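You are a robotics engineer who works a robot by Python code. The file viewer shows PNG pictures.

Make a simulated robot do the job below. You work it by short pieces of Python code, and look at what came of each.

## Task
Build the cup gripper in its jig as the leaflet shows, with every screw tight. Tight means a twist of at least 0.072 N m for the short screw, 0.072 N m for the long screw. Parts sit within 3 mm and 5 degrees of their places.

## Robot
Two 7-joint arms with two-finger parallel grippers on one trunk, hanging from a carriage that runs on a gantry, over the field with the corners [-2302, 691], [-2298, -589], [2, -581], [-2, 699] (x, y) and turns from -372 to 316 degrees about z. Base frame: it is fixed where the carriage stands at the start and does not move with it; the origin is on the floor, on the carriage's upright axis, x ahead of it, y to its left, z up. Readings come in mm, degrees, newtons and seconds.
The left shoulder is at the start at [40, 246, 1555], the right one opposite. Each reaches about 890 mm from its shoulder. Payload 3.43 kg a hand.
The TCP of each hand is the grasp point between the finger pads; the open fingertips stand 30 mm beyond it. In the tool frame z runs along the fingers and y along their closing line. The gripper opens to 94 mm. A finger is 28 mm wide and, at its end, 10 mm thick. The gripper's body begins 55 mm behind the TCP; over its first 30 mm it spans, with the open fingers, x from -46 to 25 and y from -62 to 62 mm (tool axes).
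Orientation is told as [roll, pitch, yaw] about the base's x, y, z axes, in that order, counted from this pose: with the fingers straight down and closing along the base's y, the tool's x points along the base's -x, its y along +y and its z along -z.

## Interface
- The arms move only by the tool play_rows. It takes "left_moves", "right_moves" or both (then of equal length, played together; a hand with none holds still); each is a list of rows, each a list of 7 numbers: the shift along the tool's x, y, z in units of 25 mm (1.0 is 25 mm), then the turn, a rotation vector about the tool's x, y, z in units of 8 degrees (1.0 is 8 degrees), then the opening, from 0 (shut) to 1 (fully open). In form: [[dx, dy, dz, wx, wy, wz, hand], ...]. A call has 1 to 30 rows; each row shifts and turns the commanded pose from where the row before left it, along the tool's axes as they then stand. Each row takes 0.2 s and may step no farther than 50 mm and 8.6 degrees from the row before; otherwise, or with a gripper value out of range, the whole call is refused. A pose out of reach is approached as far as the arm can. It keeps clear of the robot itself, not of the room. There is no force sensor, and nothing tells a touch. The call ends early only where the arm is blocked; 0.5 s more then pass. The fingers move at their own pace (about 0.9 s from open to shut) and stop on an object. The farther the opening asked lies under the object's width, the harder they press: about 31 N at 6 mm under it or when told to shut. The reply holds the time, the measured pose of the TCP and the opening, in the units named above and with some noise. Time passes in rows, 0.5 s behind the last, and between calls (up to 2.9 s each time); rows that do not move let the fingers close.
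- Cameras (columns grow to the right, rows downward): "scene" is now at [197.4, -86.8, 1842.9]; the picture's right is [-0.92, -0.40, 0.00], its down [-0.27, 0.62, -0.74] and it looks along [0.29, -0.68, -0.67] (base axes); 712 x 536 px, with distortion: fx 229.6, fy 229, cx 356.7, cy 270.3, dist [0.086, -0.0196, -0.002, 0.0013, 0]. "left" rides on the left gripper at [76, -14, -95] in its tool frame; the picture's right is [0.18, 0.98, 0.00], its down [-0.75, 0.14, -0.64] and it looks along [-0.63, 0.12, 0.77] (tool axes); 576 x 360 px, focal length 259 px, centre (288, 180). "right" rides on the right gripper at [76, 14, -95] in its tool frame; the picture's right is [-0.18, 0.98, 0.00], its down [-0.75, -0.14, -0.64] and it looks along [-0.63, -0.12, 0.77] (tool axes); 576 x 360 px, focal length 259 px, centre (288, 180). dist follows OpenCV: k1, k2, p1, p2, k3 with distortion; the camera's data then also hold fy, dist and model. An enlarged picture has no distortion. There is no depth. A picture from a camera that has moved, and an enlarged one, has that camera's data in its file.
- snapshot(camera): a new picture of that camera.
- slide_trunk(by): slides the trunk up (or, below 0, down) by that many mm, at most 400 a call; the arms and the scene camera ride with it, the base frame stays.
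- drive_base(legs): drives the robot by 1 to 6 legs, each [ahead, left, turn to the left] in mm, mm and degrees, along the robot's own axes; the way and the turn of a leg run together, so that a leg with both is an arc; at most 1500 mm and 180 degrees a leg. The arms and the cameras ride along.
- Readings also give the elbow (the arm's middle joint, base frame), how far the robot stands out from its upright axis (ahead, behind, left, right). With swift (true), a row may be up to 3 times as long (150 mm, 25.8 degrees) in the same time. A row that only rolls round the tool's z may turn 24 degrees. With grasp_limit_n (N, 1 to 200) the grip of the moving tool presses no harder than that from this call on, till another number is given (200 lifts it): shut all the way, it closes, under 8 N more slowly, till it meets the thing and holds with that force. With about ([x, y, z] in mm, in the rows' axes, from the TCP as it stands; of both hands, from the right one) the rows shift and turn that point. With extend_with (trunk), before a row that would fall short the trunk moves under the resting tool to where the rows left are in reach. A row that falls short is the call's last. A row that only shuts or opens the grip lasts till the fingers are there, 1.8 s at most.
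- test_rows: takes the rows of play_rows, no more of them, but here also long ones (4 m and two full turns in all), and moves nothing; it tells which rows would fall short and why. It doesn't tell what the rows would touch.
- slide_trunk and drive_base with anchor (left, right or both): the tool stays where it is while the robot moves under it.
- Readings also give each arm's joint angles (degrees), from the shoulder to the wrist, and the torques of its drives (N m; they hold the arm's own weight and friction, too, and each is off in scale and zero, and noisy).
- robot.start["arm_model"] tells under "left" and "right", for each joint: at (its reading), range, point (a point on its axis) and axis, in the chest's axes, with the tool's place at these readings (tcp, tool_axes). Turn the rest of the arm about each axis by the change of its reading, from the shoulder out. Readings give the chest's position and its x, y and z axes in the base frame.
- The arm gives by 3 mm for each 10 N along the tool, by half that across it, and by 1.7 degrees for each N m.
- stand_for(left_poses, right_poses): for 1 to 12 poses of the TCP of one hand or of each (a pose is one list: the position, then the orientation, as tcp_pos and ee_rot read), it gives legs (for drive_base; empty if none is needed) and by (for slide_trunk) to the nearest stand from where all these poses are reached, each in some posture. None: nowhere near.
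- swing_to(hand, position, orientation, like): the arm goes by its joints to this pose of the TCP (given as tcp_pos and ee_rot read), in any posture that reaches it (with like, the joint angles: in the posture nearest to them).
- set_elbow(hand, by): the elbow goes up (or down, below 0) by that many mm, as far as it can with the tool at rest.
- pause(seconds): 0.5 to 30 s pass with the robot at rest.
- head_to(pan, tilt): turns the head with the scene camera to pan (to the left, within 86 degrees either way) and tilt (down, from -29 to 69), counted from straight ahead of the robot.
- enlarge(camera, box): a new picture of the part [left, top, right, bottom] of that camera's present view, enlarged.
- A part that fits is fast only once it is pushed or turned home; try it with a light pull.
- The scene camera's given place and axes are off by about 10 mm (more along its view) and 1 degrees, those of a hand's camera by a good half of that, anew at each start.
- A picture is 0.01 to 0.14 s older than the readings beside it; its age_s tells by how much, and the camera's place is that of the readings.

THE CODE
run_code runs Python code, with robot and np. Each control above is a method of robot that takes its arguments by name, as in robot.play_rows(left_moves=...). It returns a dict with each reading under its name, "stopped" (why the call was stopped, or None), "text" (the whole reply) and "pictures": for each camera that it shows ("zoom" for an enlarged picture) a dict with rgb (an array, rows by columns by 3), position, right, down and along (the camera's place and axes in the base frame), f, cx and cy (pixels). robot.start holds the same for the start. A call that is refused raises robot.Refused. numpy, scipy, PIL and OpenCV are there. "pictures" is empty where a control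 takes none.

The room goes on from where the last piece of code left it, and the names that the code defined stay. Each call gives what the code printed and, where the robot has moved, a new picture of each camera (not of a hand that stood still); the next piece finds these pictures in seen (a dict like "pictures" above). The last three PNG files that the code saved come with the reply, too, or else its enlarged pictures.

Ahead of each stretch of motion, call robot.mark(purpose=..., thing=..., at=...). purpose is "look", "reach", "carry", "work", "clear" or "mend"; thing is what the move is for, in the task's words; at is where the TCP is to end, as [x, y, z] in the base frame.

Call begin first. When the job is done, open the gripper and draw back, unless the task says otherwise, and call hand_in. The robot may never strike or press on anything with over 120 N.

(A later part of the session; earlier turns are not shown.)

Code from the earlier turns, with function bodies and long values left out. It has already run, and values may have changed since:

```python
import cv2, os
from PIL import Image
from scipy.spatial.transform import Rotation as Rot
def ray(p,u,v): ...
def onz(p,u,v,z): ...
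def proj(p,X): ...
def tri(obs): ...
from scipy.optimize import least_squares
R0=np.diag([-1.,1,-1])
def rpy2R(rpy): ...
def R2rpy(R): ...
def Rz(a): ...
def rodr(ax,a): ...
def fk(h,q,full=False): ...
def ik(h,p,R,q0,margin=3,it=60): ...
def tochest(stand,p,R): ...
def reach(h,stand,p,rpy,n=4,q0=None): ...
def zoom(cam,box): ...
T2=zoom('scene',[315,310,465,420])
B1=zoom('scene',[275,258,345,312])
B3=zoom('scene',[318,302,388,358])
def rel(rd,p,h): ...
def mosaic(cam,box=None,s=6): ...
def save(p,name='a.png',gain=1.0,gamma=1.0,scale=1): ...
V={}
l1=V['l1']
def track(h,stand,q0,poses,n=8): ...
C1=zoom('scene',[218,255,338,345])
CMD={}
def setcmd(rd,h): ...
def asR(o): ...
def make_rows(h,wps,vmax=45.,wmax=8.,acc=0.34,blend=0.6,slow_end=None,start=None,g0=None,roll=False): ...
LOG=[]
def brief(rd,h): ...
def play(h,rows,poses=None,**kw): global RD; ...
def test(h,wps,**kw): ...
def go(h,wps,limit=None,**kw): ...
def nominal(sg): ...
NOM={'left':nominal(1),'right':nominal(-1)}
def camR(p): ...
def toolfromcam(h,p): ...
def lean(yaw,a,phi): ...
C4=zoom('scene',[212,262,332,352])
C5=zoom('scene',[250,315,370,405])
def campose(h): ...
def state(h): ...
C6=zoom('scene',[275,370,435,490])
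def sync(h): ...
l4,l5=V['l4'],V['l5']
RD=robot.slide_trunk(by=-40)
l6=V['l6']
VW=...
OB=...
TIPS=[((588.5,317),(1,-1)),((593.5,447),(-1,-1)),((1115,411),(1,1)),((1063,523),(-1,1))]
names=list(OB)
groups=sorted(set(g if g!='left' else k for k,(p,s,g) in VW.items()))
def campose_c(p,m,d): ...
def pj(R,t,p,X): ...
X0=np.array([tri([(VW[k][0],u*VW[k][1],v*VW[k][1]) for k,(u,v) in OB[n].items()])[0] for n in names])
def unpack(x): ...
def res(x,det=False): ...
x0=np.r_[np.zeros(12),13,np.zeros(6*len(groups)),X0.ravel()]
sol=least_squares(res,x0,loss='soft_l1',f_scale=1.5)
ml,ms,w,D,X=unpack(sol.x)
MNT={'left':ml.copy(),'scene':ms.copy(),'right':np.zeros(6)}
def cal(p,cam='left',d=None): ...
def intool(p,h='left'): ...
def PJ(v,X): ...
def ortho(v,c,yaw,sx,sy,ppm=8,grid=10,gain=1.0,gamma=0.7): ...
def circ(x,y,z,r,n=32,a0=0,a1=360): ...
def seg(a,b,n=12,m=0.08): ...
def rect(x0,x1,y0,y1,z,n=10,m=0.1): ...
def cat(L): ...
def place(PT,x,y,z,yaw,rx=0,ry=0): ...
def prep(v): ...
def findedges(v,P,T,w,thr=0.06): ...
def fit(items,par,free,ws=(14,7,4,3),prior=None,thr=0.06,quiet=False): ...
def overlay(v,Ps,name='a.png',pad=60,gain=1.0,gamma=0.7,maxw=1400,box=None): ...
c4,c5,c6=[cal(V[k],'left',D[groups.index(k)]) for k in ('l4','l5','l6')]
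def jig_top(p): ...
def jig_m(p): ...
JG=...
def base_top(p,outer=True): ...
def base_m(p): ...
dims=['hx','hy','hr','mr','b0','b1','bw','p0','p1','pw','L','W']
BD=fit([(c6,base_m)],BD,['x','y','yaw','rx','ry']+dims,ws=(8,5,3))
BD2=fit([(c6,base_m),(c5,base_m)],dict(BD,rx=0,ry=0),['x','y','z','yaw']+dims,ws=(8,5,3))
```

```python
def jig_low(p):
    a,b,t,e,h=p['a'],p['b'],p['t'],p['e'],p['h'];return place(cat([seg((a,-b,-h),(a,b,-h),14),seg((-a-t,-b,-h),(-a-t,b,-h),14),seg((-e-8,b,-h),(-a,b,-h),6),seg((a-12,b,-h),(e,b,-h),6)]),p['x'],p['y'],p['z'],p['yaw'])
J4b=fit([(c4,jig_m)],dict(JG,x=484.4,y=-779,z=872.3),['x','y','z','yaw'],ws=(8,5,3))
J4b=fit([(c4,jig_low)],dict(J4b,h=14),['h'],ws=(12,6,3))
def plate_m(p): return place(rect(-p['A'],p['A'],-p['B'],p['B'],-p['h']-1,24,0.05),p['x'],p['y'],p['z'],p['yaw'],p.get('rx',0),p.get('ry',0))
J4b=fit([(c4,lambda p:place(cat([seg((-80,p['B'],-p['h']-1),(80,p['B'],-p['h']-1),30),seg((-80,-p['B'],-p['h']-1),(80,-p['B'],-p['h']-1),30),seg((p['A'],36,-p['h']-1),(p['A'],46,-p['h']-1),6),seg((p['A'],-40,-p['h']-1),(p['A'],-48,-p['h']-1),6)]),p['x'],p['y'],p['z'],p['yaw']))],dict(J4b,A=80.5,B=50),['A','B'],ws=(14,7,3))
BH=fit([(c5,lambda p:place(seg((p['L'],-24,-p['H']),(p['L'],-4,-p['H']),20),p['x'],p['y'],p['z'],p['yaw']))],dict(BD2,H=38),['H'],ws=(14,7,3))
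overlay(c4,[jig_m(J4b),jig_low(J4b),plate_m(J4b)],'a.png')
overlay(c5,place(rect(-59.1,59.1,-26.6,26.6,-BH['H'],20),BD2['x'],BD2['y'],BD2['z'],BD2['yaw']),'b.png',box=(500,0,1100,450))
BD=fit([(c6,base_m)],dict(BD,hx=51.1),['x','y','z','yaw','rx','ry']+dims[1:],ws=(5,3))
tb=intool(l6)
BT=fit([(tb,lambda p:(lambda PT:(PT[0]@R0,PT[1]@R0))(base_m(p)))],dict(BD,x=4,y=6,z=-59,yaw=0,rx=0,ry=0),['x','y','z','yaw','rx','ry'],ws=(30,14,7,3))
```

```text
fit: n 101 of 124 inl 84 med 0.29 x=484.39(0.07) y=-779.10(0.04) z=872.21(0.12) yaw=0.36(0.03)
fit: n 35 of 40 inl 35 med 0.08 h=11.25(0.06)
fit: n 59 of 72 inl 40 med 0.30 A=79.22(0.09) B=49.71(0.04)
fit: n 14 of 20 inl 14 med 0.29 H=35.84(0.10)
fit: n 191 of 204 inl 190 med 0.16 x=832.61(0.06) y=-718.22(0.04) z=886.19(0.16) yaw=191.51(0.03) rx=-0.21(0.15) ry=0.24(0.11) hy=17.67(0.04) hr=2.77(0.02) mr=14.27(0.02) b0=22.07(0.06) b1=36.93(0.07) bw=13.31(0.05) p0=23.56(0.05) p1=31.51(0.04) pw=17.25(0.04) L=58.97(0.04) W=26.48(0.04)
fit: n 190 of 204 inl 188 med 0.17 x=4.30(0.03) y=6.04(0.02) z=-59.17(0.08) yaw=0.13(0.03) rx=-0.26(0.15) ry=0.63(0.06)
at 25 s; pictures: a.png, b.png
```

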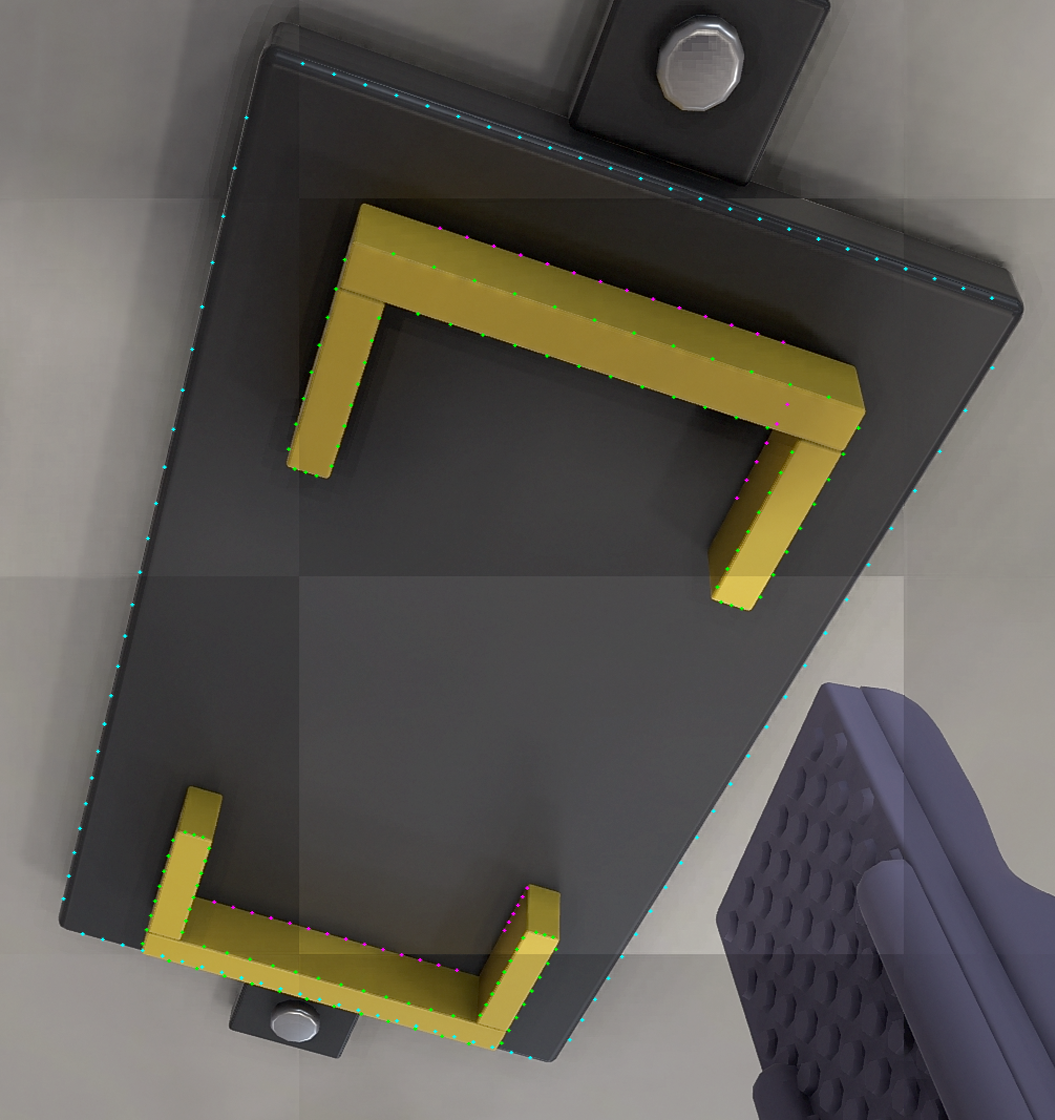

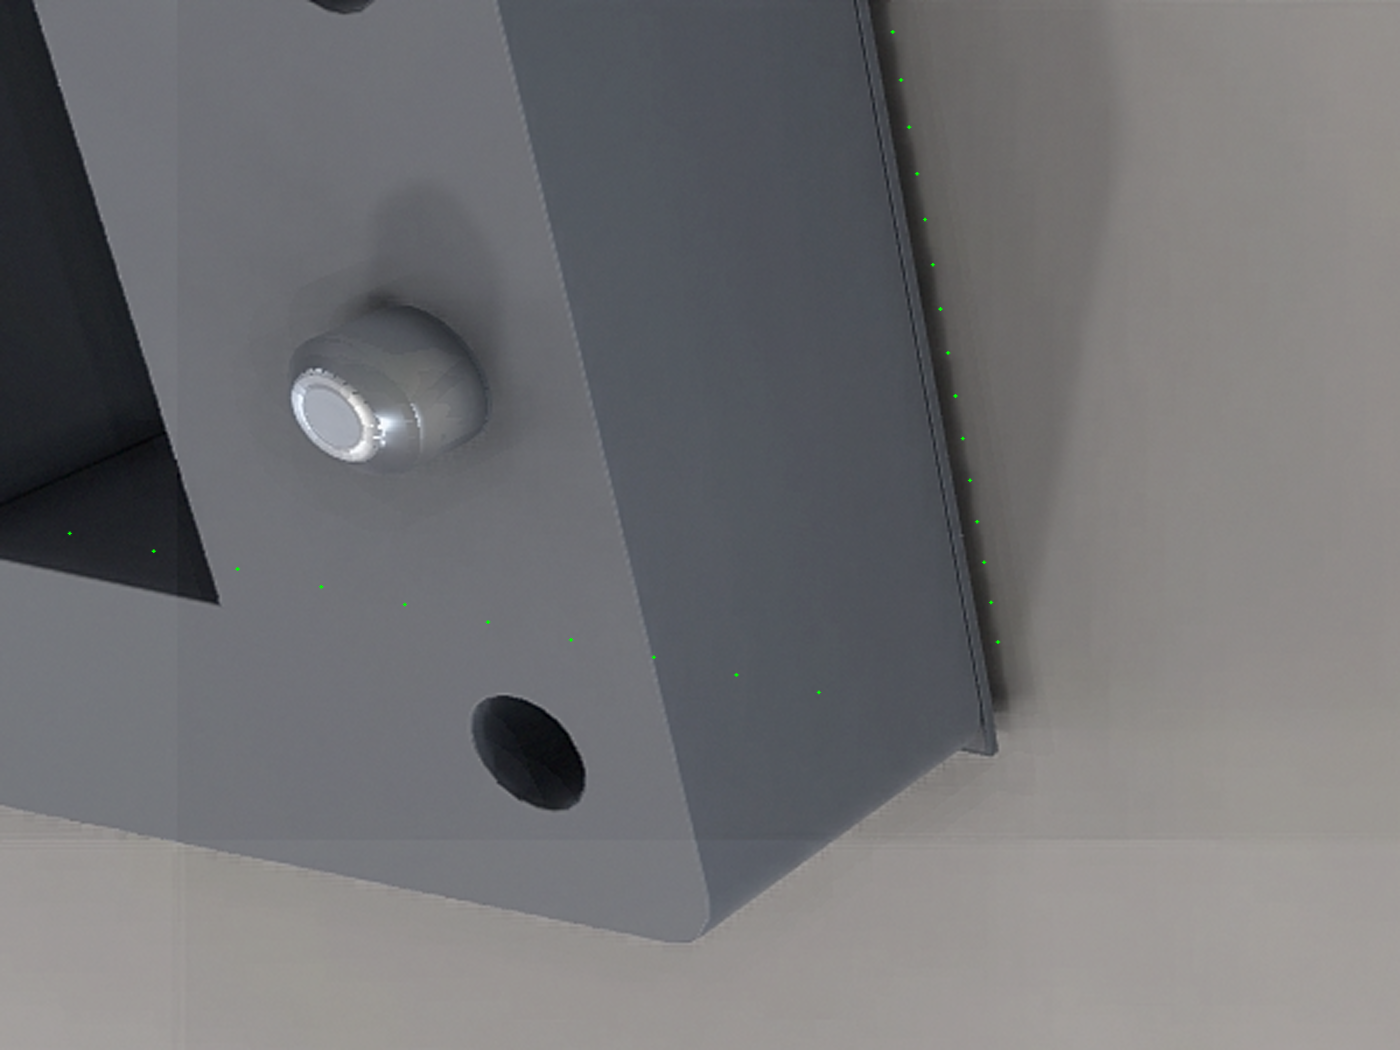

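```python
def inhand(p,h='left'):
    q=intool(p,h);R=R0@q['R'];q.update(position=R0@q['position'],R=R,right=R[:,0],down=R[:,1],along=R[:,2]);return q
def Tm(p):
    T=np.eye(4);T[:3,:3]=Rot.from_euler('xyz',[p.get('rx',0),p.get('ry',0),p.get('yaw',0)],degrees=True).as_matrix();T[:3,3]=[p['x'],p['y'],p['z']];return T
def TT(x=0,y=0,z=0,yaw=0,rx=0,ry=0): return Tm(dict(x=x,y=y,z=z,yaw=yaw,rx=rx,ry=ry))
def Tp(T):
    e=Rot.from_matrix(T[:3,:3]).as_euler('xyz',degrees=True);return dict(x=float(T[0,3]),y=float(T[1,3]),z=float(T[2,3]),rx=float(e[0]),ry=float(e[1]),yaw=float(e[2]))
def fmt(T):
    p=Tp(T) if not isinstance(T,dict) else T;return ' '.join('%s=%.2f'%(k,p.get(k,0)) for k in ('x','y','z','yaw','rx','ry'))
def Hnow(h='left'):
    p,R=CMD[h];T=np.eye(4);T[:3,:3]=R@R0;T[:3,3]=p;return T
def W(T,gap=None,v=None):
    w=(T[:3,3].copy(),T[:3,:3]@R0,gap);return w if v is None else w+(v,)
inv=np.linalg.inv
def grip(h,gap,limit=None,n=1):
    return play(h,[[0,0,0,0,0,0,gap/94.]]*n,**({} if limit is None else {'grasp_limit_n':limit}))
sync('left')
G=Hnow()@Tm(dict(BT,rx=-0.15,ry=0.5))@TT(z=8); print(fmt(G))
robot.mark(purpose='reach',thing='base housing',at=G[:3,3].round().tolist())
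go('left',[W(G@TT(z=32),76,20),W(G,72,15)])
v=inhand(mosaic('left',[200,0,390,240],s=6))
b=fit([(v,base_m)],dict(BD,x=0,y=0,z=-8,yaw=0,rx=0,ry=0),['x','y','z','yaw','rx','ry'],ws=(30,14,7,3))
overlay(v,base_m(b),'a.png')
```

```text
x=832.81 y=-718.35 z=895.38 yaw=-168.44 rx=-0.01 ry=0.07
t 27.3 left tcp [833.0, -718.0, 893.1] [0.2, 0.0, -168.1] gap 72.0 q [25.2, 48.6, 80.3, 22.4, 48.0, -65.8, 152.9] chestz 1399.4 stopped None
fit: n 170 of 204 inl 167 med 0.21 x=1.34(0.02) y=1.51(0.01) z=-8.24(0.04) yaw=-0.39(0.02) rx=-0.23(0.10) ry=0.01(0.05)
at 27 s; pictures: scene, left, a.png
```

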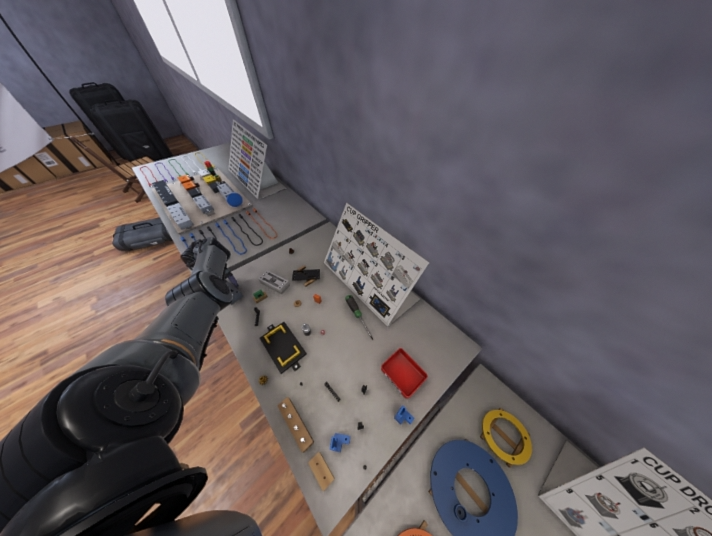

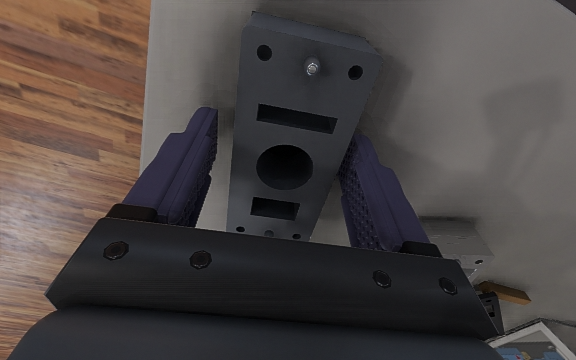

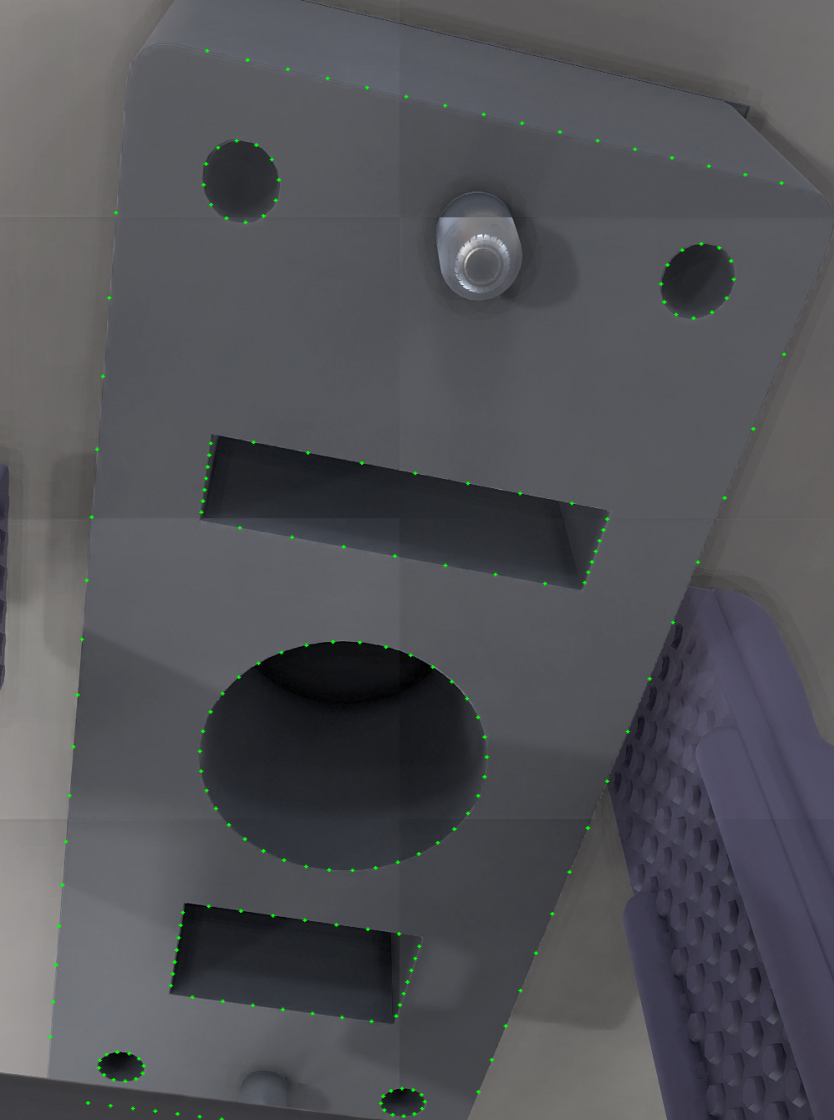

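```python
grip('left',0)
JIG=dict(J4b,h=11.25,A=79.5,B=49.7)
robot.mark(purpose='carry',thing='base housing into the jig',at=[484,-779,903])
p0=CMD['left'][0]
w=[(p0+[-3,0,45],191.6,None,25),([720,-715,965],130),([560,-740,965],50),([478,-779,932],0.4,None,30)]
test('left',w,wmax=8.4)
```

```text
t 28.5 left tcp [833.0, -718.1, 893.0] [0.2, 0.1, -168.5] gap 53.5 q [25.2, 48.6, 80.3, 22.4, 47.9, -65.9, 152.6] chestz 1399.4 stopped None
27 rows: every row is in reach
at 29 s; pictures: scene, left
```

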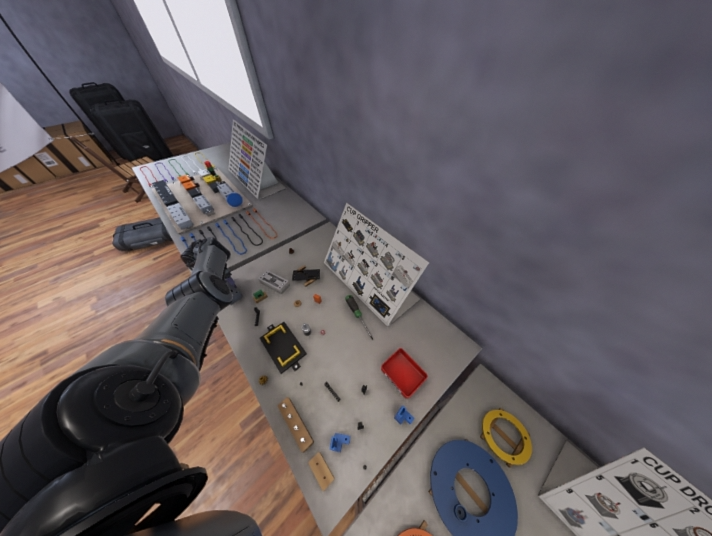

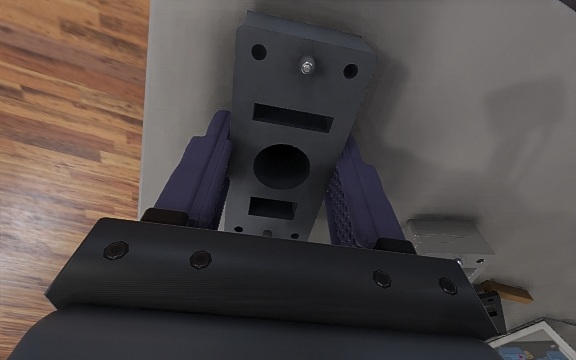

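```python
go('left',w,wmax=8.4)
state('left')
def fingermask(v,gap,h='left',extra=None):
    """mask of the gripper's body and fingers in a hand-frame view"""
    H,Wd=v['rgb'].shape[:2];m=np.zeros((H,Wd),np.uint8)
    def hull(P):
        uv=PJ(v,np.array(P,float));cv2.fillConvexPoly(m,cv2.convexHull(np.clip(uv,-2e4,2e4).astype(np.int32)),1)
    for s in (1,-1):
        hull([(x,s*(gap/2+y),z) for x in (-14.5,14.5) for y,z in ((-.3,-30.5),(11,-30.5),(-.3,55),(26,55),(19,0))])
    hull([(x,y,z) for x in (-26,46) for y in (-62,62) for z in (54.5,80)])
    if extra is not None:
        for e in extra: hull(e)
    return m>0
def boxpts(T,x0,x1,y0,y1,z0,z1): return np.array([(x,y,z) for x in (x0,x1) for y in (y0,y1) for z in (z0,z1)])@T[:3,:3].T+T[:3,3]
raw=mosaic('left',[96,0,480,240],s=6);v=inhand(raw)
b=fit([(v,base_m)],dict(BD,x=1,y=0,z=-8,yaw=0,rx=0,ry=0),['x','y','z','yaw','rx','ry'],ws=(20,10,5,3))
pt,Rt=toolfromcam('left',raw);Th=np.eye(4);Th[:3,:3]=Rt@R0;Th[:3,3]=pt
j0=dict(JIG,**Tp(inv(Th)@Tm(JIG)));print(fmt(j0))
overlay(v,[base_m(b),jig_m(j0),plate_m(j0)],'a.png')
```

```text
t 34.5 left tcp [478.0, -778.0, 926.1] [-0.2, -0.3, 0.4] gap 53.5 q [-17.2, -7.0, 40.6, 119.8, 26.7, -103.3, 23.6] chestz 1399.5 stopped None
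   cam-tcp [ 478.75 -779.51  926.32] [-0.2  -0.35  0.54] | cmd [ 478. -779.  932.] [0.  0.  0.4]
fit: n 150 of 204 inl 132 med 0.38 x=1.30(0.04) y=0.02(0.02) z=-8.25(0.07) yaw=0.12(0.03) rx=-0.20(0.12) ry=0.03(0.06)
x=5.31 y=0.55 z=-54.14 yaw=-0.18 rx=0.20 ry=0.35
at 35 s; pictures: scene, left, a.png
```

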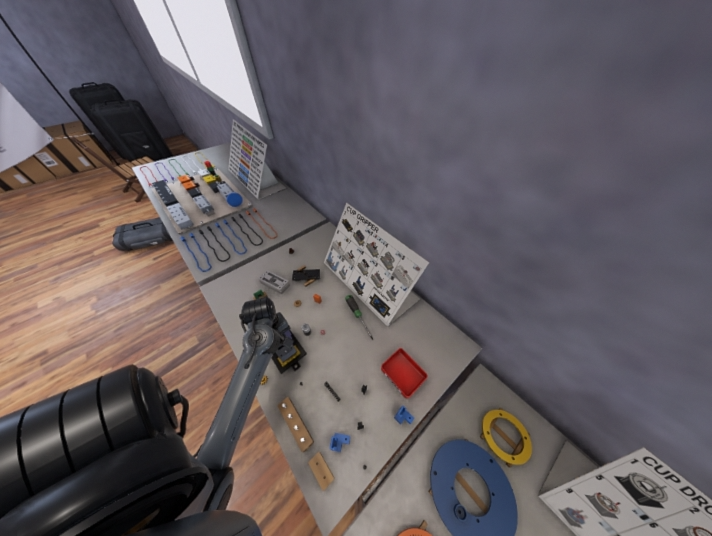

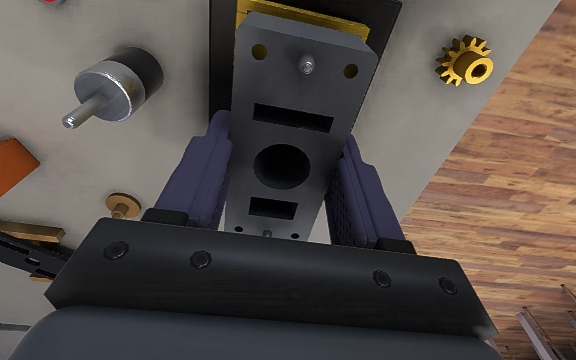

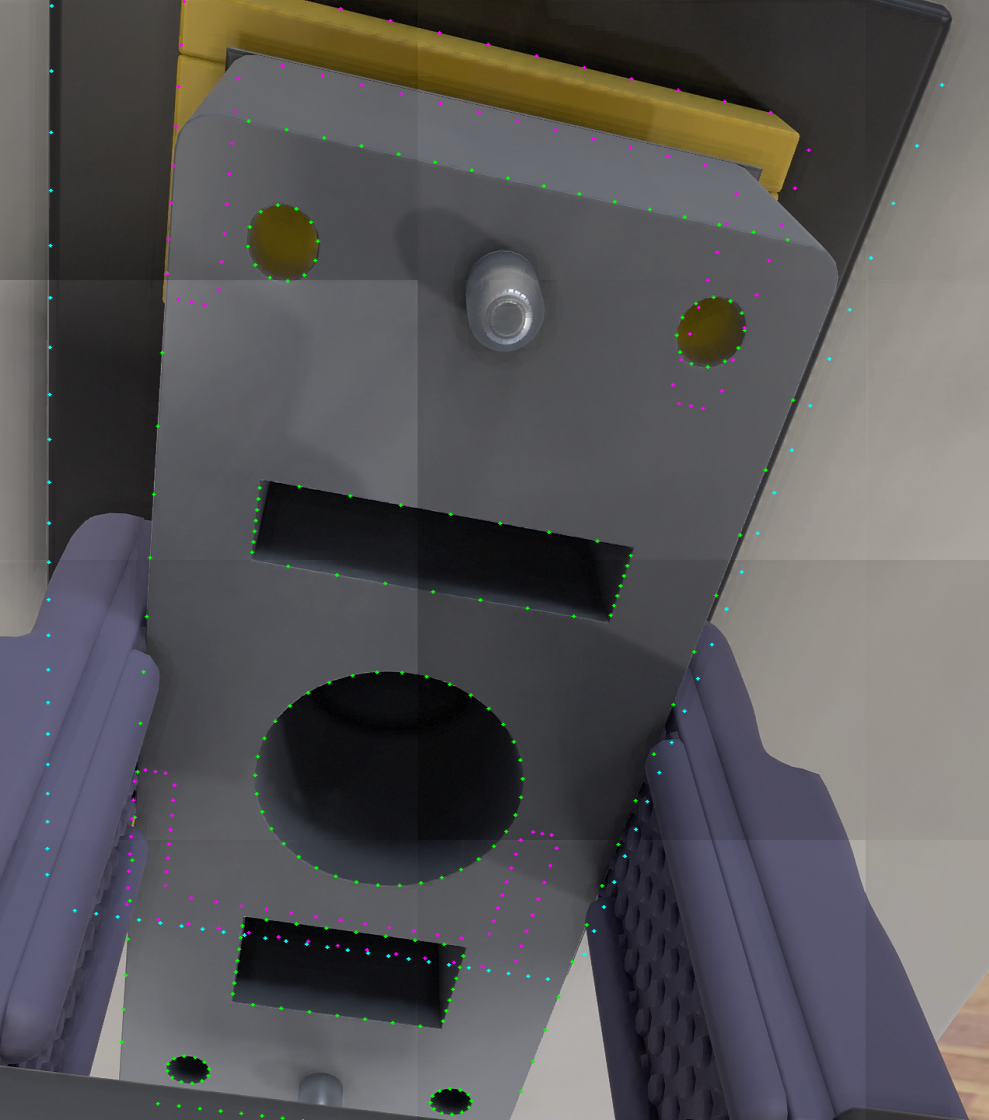

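```python
def jig_near(p):
    a,b,t,h,A,B=p['a'],p['b'],p['t'],p['h'],p['A'],p['B']
    L=[seg((-a-t,-b-t,0),(-a-t,b+t,0),16),seg((-a-t,-b-t,-h),(-a-t,b+t,-h),16),seg((-a-t,-b-t,0),(-42,-b-t,0),12),seg((-a-t,b+t,0),(-a,b+t,0),6,.15),seg((-a-t,b+t,-h),(-a-t,b+t,0),4,.2),seg((-a,-b-t,0),(-a,-b-1.5,0),4,.2),
       seg((-A,B,-h-1),(-10,B,-h-1),24),seg((-A+4,-B,-h-1),(5,-B,-h-1),24)]
    return place(cat(L),p['x'],p['y'],p['z'],p['yaw'],p.get('rx',0),p.get('ry',0))
j=fit([(v,jig_near)],dict(j0,z=-56),['x','y','z','yaw','rx','ry'],ws=(16,8,4,3),prior={'rx':0.15,'ry':0.15})
print('jig in world',fmt(Th@Tm(j)))
overlay(v,[jig_near(j)],'a.png',pad=30)
print('base in jig',fmt(inv(Tm(j))@Tm(b)))
V['l7']=mosaic('left',[0,0,576,240],s=6)
```

```text
fit: n 77 of 106 inl 74 med 0.20 x=5.57(0.02) y=-0.04(0.06) z=-56.62(0.08) yaw=-0.15(0.05) rx=-0.02(0.11) ry=0.35(0.05)
jig in world x=484.66 y=-779.69 z=869.73 yaw=0.39 rx=-0.22 ry=0.00
base in jig x=-4.57 y=0.03 z=48.34 yaw=0.27 rx=-0.18 ry=-0.32
at 35 s; pictures: a.png
```

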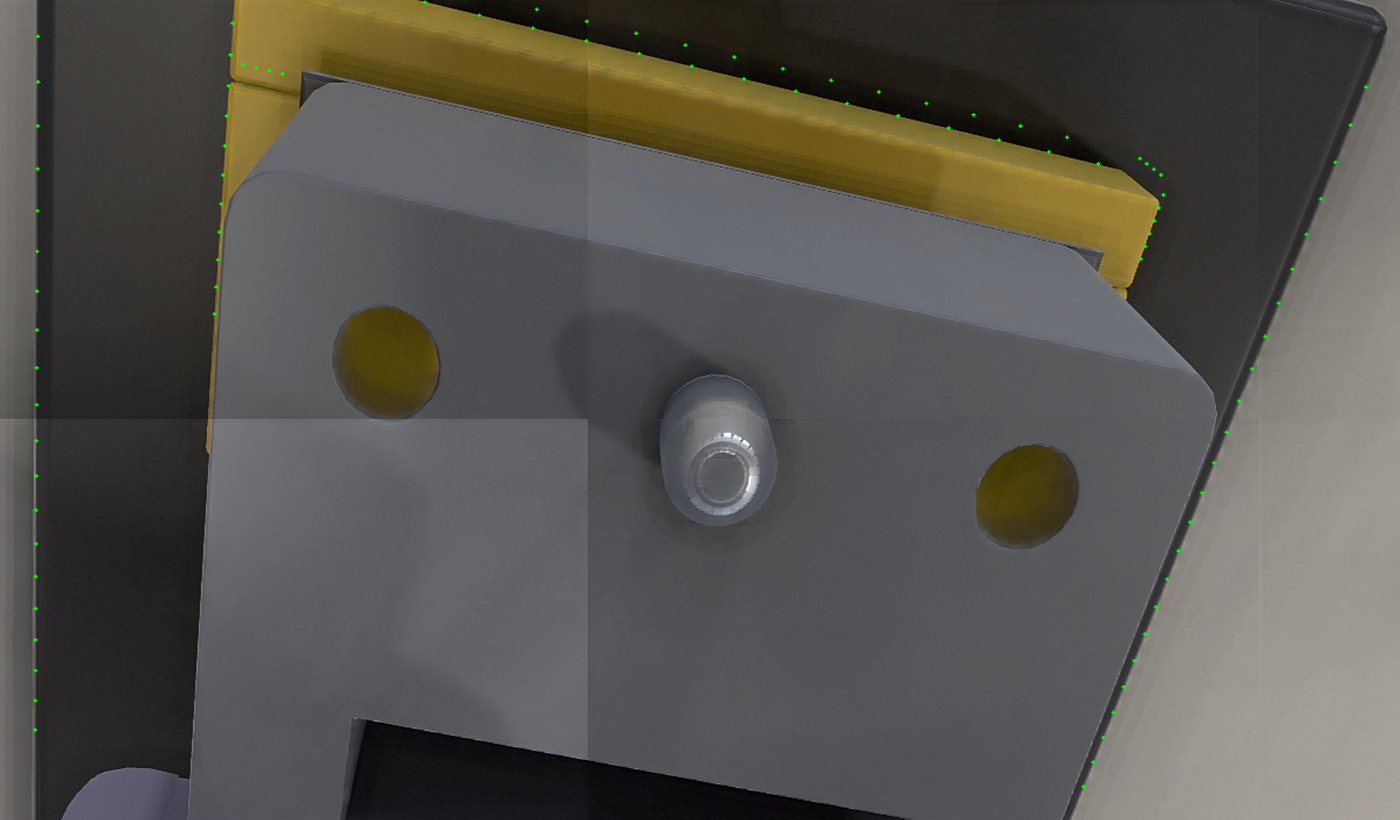

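```python
import itertools
def score(v,P,T,cap=0.6):
    g=prep(v);uv=PJ(v,P);t=PJ(v,P+T*0.05)-uv;t/=np.linalg.norm(t,axis=1)[:,None]+1e-12;n=np.c_[-t[:,1],t[:,0]]
    q=np.stack([uv+n*1.5-.5,uv-n*1.5-.5],1).astype(np.float32)
    pr=cv2.remap(g,q[...,0],q[...,1],cv2.INTER_LINEAR,borderMode=cv2.BORDER_REPLICATE);d=np.minimum(np.linalg.norm(pr[:,0]-pr[:,1],axis=1),cap)
    if v.get('mask') is not None:
        H,Wd=g.shape[:2];ii=np.clip(uv.astype(int),0,[Wd-1,H-1]);d=d*~v['mask'][ii[:,1],ii[:,0]]
    return d.mean()
def search(v,m,par,rngs,cap=0.8):
    keys=list(rngs);best=(-1,None)
    for d in itertools.product(*[np.arange(-r,r+1e-6,s) for r,s in rngs.values()]):
        p=dict(par);p.update({k:par[k]+x for k,x in zip(keys,d)});sc=score(v,*m(p),cap)
        if sc>best[0]:best=(sc,p)
    print('search %.3f'%best[0],fmt(best[1]));return best[1]
j=search(v,jig_near,j,dict(x=(3,.2),y=(.6,.2),z=(2,.5)))
j=fit([(v,jig_near)],j,['x','y','z','yaw','rx','ry'],ws=(4,3),prior={'rx':0.15,'ry':0.15})
print('jig in world',fmt(Th@Tm(j)))
overlay(v,[jig_near(j)],'a.png',pad=30)
print('base in jig',fmt(inv(Tm(j))@Tm(b)))
```

```text
search 0.752 x=6.77 y=-0.04 z=-56.12 yaw=-0.15 rx=-0.02 ry=0.35
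fit: n 91 of 106 inl 88 med 0.30 x=6.80(0.03) y=-0.04(0.05) z=-56.64(0.08) yaw=-0.16(0.05) rx=-0.02(0.05) ry=0.37(0.06)
jig in world x=485.90 y=-779.68 z=869.72 yaw=0.39 rx=-0.22 ry=0.02
base in jig x=-5.81 y=0.03 z=48.36 yaw=0.28 rx=-0.18 ry=-0.33
at 35 s; pictures: a.png
```

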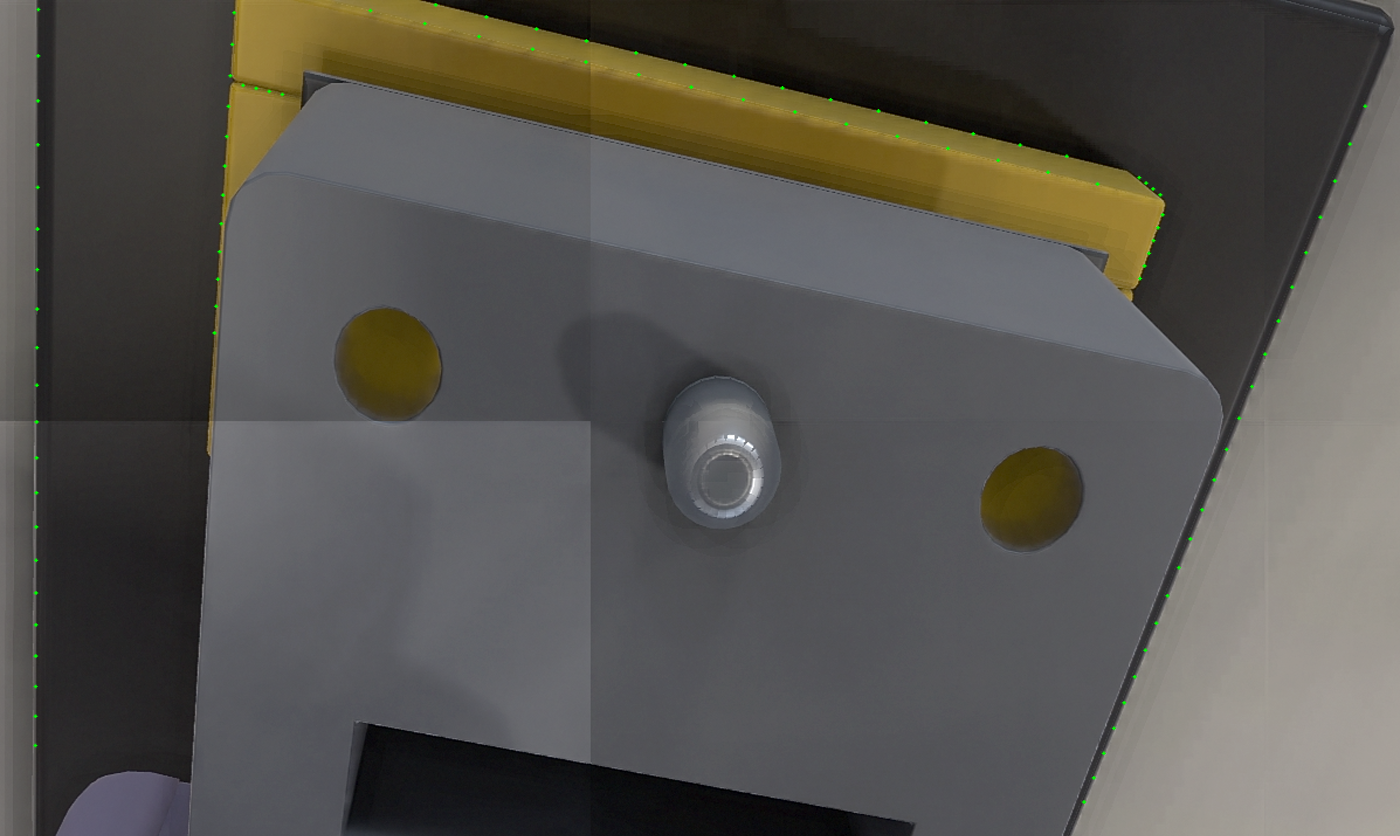

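```python
def relmove(h,Ttarget_in_hand,Theld_in_hand):
    """hand pose (world, commanded) that brings the held frame onto the target frame"""
    return Hnow(h)@Ttarget_in_hand@inv(Theld_in_hand)
def small(h,Ts,gap=None,v=8,**kw):
    if not isinstance(Ts,list):Ts=[Ts]
    rows,poses=make_rows(h,[W(T,gap,v) for T in Ts],acc=0.5,blend=0.3)
    return play(h,rows,poses,**kw)
sync('left');H0=Hnow()
small('left',relmove('left',Tm(j)@TT(x=-0.2,z=37),Tm(b)))
def look_base():
    global raw,v,b,j
    raw=mosaic('left',[192,0,432,240],s=6);v=inhand(raw)
    b=fit([(v,base_m)],b,['x','y','z','yaw','rx','ry'],ws=(8,4,3))
    j=search(v,jig_near,j,dict(x=(2,.2),y=(1.5,.25),z=(1.5,.5)))
    j=fit([(v,jig_near)],j,['x','y','z','yaw','rx','ry'],ws=(4,3),prior={'rx':0.15,'ry':0.15})
    print('base in jig',fmt(inv(Tm(j))@Tm(b)));overlay(v,[jig_near(j)],'a.png',pad=30)
j=dict(j,**Tp(inv(Hnow())@H0@Tm(j)))
look_base();state('left')
```

```text
t 36.2 left tcp [483.1, -780.4, 915.7] [-0.1, 0.0, 0.2] gap 53.5 q [-15.9, -7.1, 41.8, 117.5, 26.6, -102.1, 21.9] chestz 1399.5 stopped None
fit: n 153 of 204 inl 134 med 0.36 x=1.30(0.04) y=0.01(0.02) z=-8.26(0.06) yaw=0.12(0.02) rx=-0.18(0.11) ry=0.03(0.05)
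search 0.672 x=0.88 y=0.89 z=-46.75 yaw=0.12 rx=-0.20 ry=0.03
fit: n 73 of 106 inl 71 med 0.18 x=0.80(0.03) y=0.91(0.06) z=-46.75(0.09) yaw=0.13(0.05) rx=-0.16(0.09) ry=0.05(0.07)
base in jig x=0.46 y=-1.01 z=38.49 yaw=-0.01 rx=-0.02 ry=-0.03
   cam-tcp [ 484.52 -779.86  917.  ] [-0.07 -0.09  0.12] | cmd [ 484.41 -779.56  914.97] [-0.02 -0.02  0.27]
at 36 s; pictures: scene, left, a.png
```

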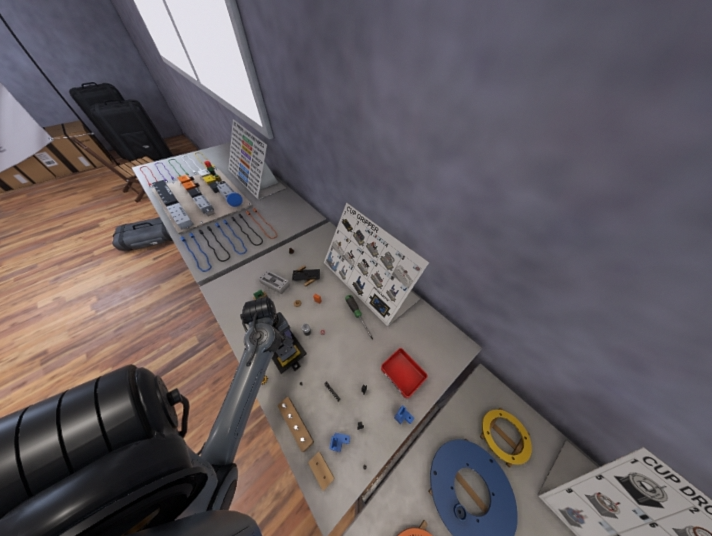

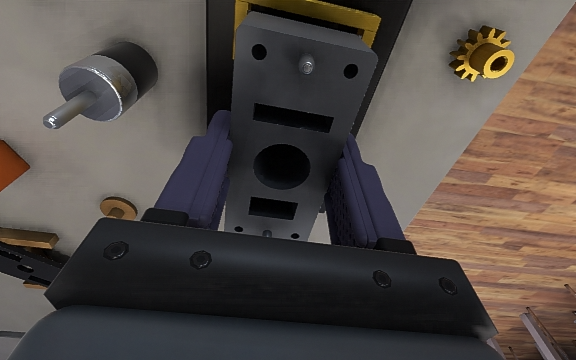

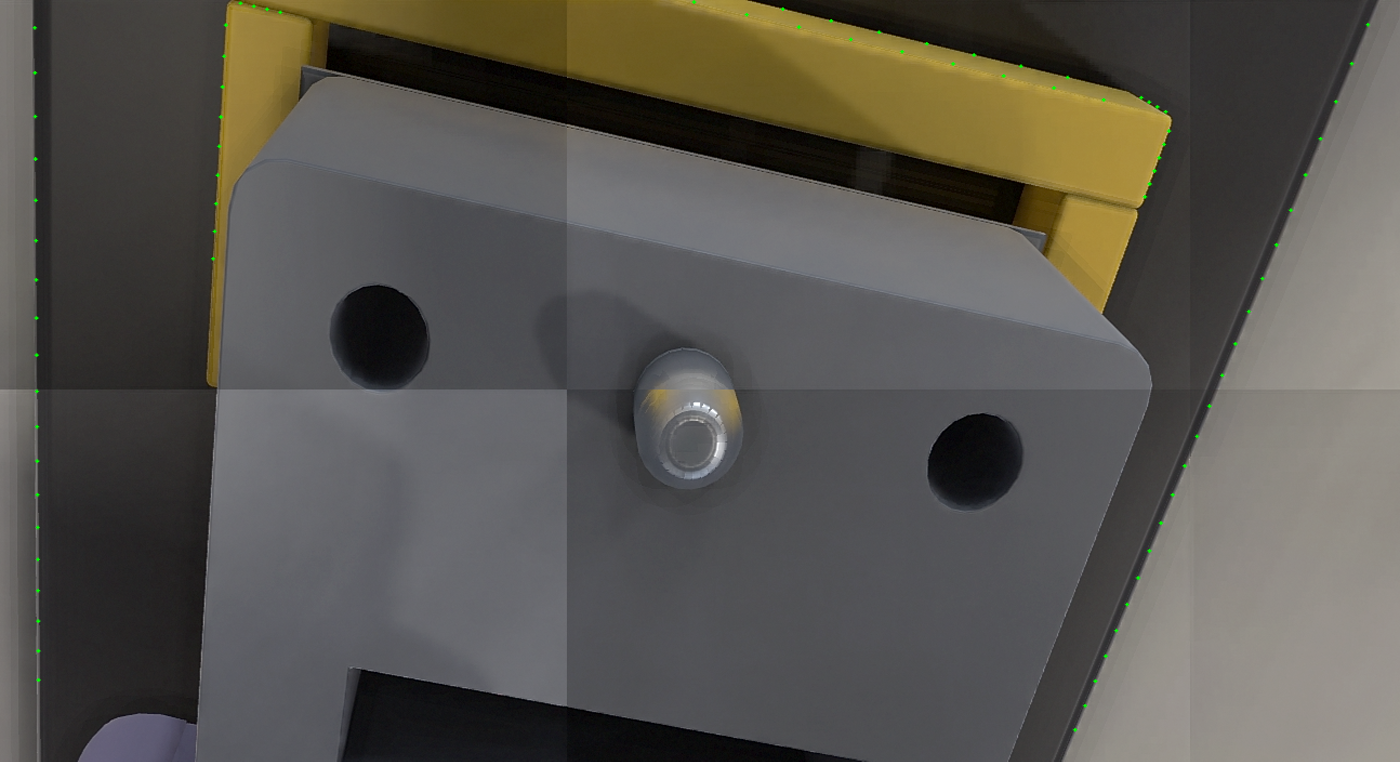

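```python
H0=Hnow()
small('left',[relmove('left',Tm(j)@TT(x=-0.1,z=37),Tm(b)),relmove('left',Tm(j)@TT(x=-0.1,z=31),Tm(b))],v=4)
j=dict(j,**Tp(inv(Hnow())@H0@Tm(j)))
look_base();state('left')
```

```text
t 37.0 left tcp [482.7, -779.1, 908.5] [0.3, 0.3, 0.2] gap 53.5 q [-15.7, -7.5, 41.9, 116.3, 26.6, -101.3, 21.6] chestz 1399.4 stopped None
fit: n 154 of 204 inl 134 med 0.37 x=1.31(0.04) y=0.01(0.02) z=-8.26(0.06) yaw=0.13(0.02) rx=-0.19(0.11) ry=0.03(0.05)
search 0.687 x=2.19 y=-0.09 z=-38.76 yaw=0.12 rx=-0.18 ry=0.03
fit: n 80 of 106 inl 72 med 0.24 x=2.25(0.02) y=-0.06(0.06) z=-38.95(0.08) yaw=0.17(0.05) rx=-0.51(0.10) ry=0.01(0.06)
base in jig x=-0.95 y=-0.20 z=30.69 yaw=-0.04 rx=0.33 ry=0.02
   cam-tcp [ 482.93 -780.25  909.4 ] [0.29 0.2  0.13] | cmd [ 483.84 -778.58  907.48] [-0.    0.01  0.28]
at 37 s; pictures: scene, left, a.png
```

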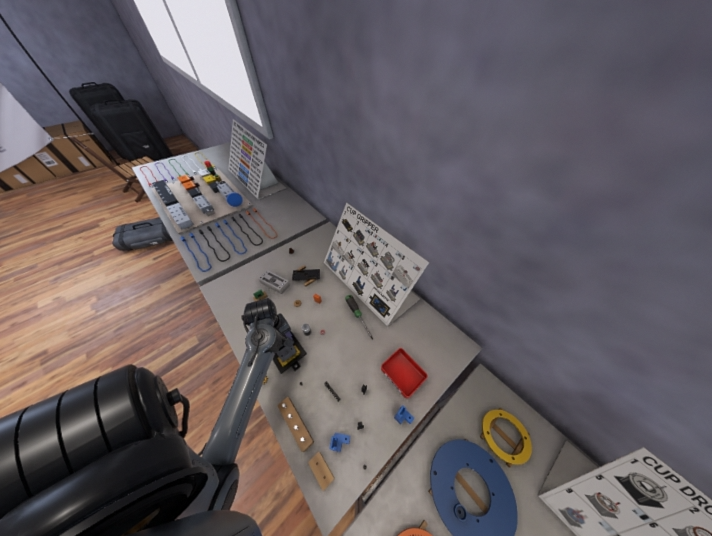

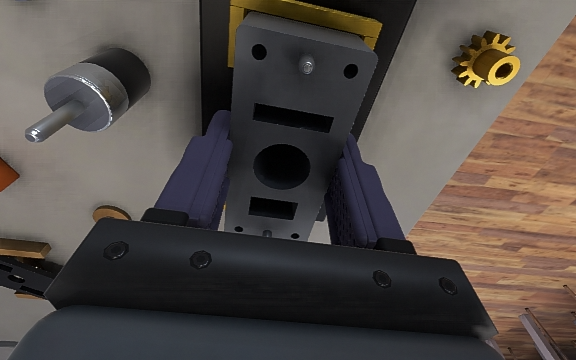

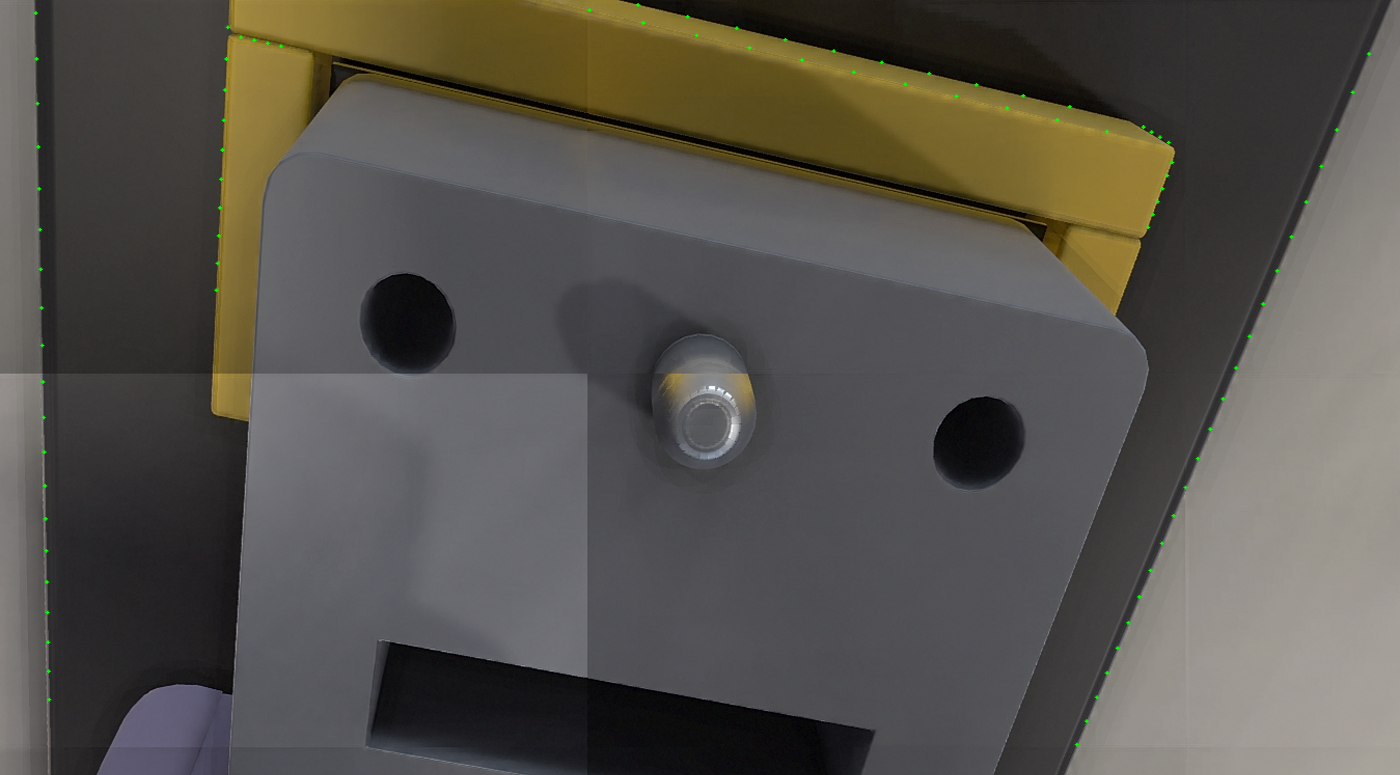

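```python
H0=Hnow()
small('left',Hnow()@TT(x=0.6,y=0.1,z=-9.3),v=4)
j=dict(j,**Tp(TT(x=-.6,z=8)@Tm(j)))
look_base();state('left');print(RD['left_joint torques'],LOG[-2][2]['left_joint torques'])
```

```text
t 37.9 left tcp [482.5, -779.0, 905.6] [0.2, 0.2, 0.2] gap 53.5 q [-15.5, -7.9, 42.0, 115.8, 26.6, -100.3, 21.3] chestz 1399.8 stopped None
fit: n 158 of 204 inl 143 med 0.37 x=1.27(0.04) y=0.01(0.02) z=-8.19(0.06) yaw=0.13(0.02) rx=-0.19(0.11) ry=0.07(0.05)
search 0.501 x=2.05 y=-0.56 z=-32.45 yaw=0.17 rx=-0.51 ry=0.01
fit: n 65 of 106 inl 59 med 0.31 x=1.95(0.02) y=-0.52(0.07) z=-32.61(0.11) yaw=-0.03(0.06) rx=-0.70(0.12) ry=-0.16(0.13)
base in jig x=-0.61 y=0.23 z=24.42 yaw=0.17 rx=0.51 ry=0.23
   cam-tcp [ 483.58 -779.05  904.69] [0.21 0.05 0.16] | cmd [ 484.44 -778.48  898.18] [-0.    0.01  0.28]
[1.87, 5.56, 1.58, 5.79, -0.38, 1.4, 0.31] [4.04, 7.05, 1.04, 10.91, -0.46, 0.23, 0.02]
at 38 s; pictures: scene, left, a.png
```

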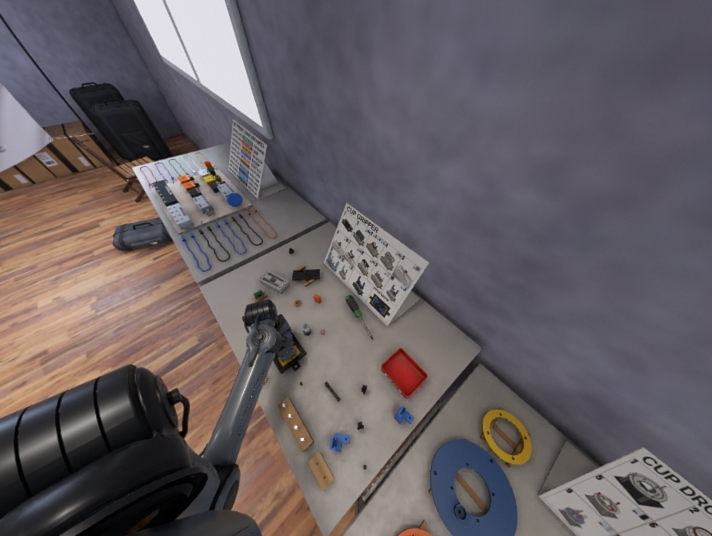

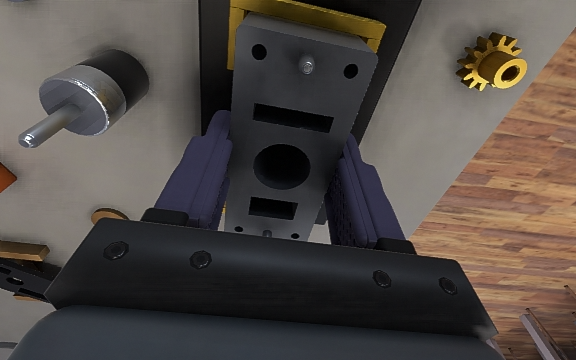

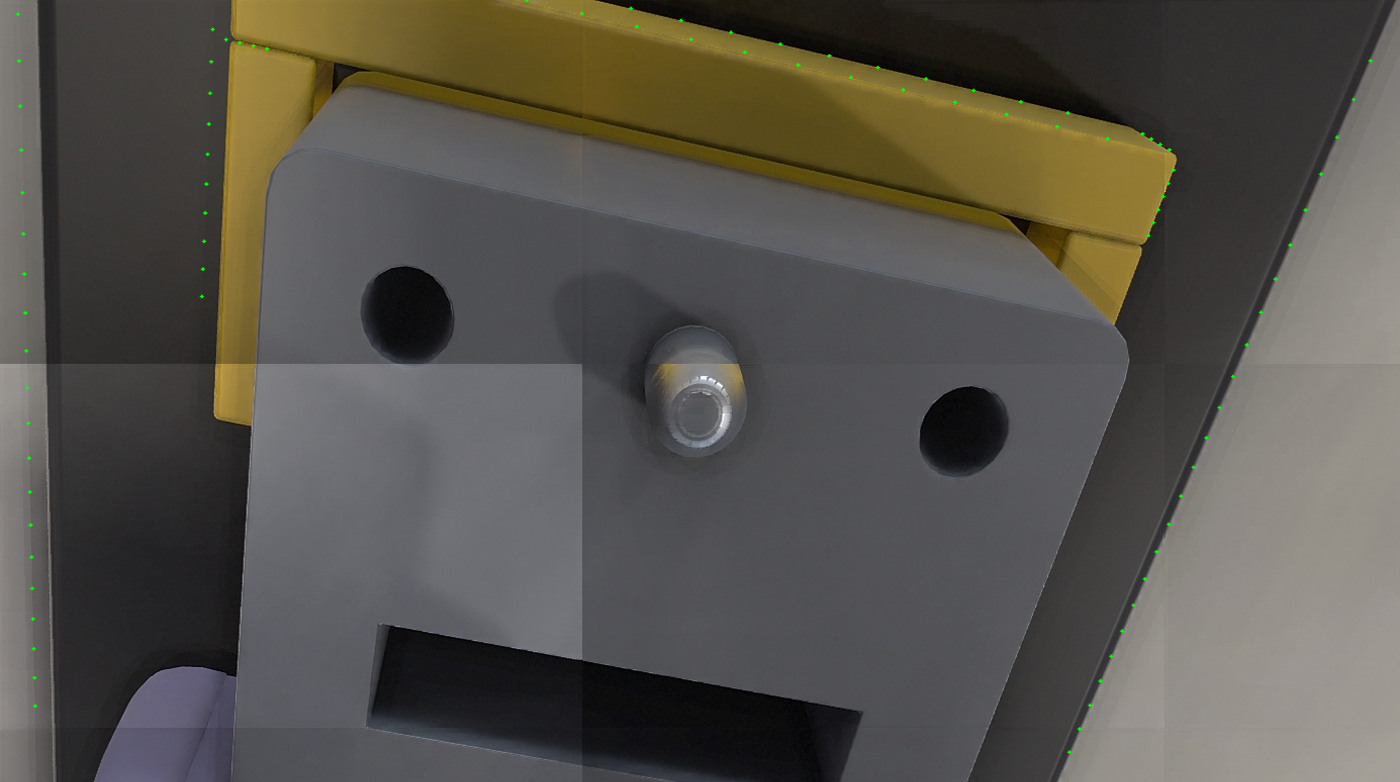

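```python
Tb5=Tm(BD2);Tb6=Tm(BD)
def f(x):
    Lf,Wf,H=x;X=lambda T,a,c:(T@[a*Lf,c*Wf,-H,1])[:3]
    return np.r_[PJ(c5,X(Tb5,1,-1))[0]-[927.8,322.3],PJ(c6,X(Tb6,-1,-1))[0]-[1605,41],PJ(c6,X(Tb6,-1,1))[0]-[2111,157]]
s=least_squares(f,[59,26.5,36]);print(s.x,s.fun)
j=search(v,jig_near,dict(j,z=-35.3,rx=-.4,ry=.1,yaw=.15,y=0),dict(x=(1.5,.2),y=(1,.25),z=(1.5,.5)))
j=fit([(v,jig_near)],j,['x','y','z','yaw','rx','ry'],ws=(4,3),prior={'rx':0.15,'ry':0.15})
print('base in jig',fmt(inv(Tm(j))@Tm(b)))
z=zoom('scene',[255,315,325,385]);save(z,'a.png',gain=1.3)
```

```text
[58.59 26.76 33.48] [-4.35 -1.87 -4.49 -2.71 -3.05 -1.7 ]
search 0.717 x=2.25 y=0.50 z=-35.30 yaw=0.15 rx=-0.40 ry=0.10
fit: n 84 of 106 inl 78 med 0.14 x=2.22(0.02) y=0.46(0.04) z=-35.16(0.06) yaw=0.16(0.05) rx=-0.40(0.04) ry=0.10(0.05)
base in jig x=-0.99 y=-0.63 z=26.96 yaw=-0.03 rx=0.21 ry=-0.03
at 38 s; pictures: a.png
```

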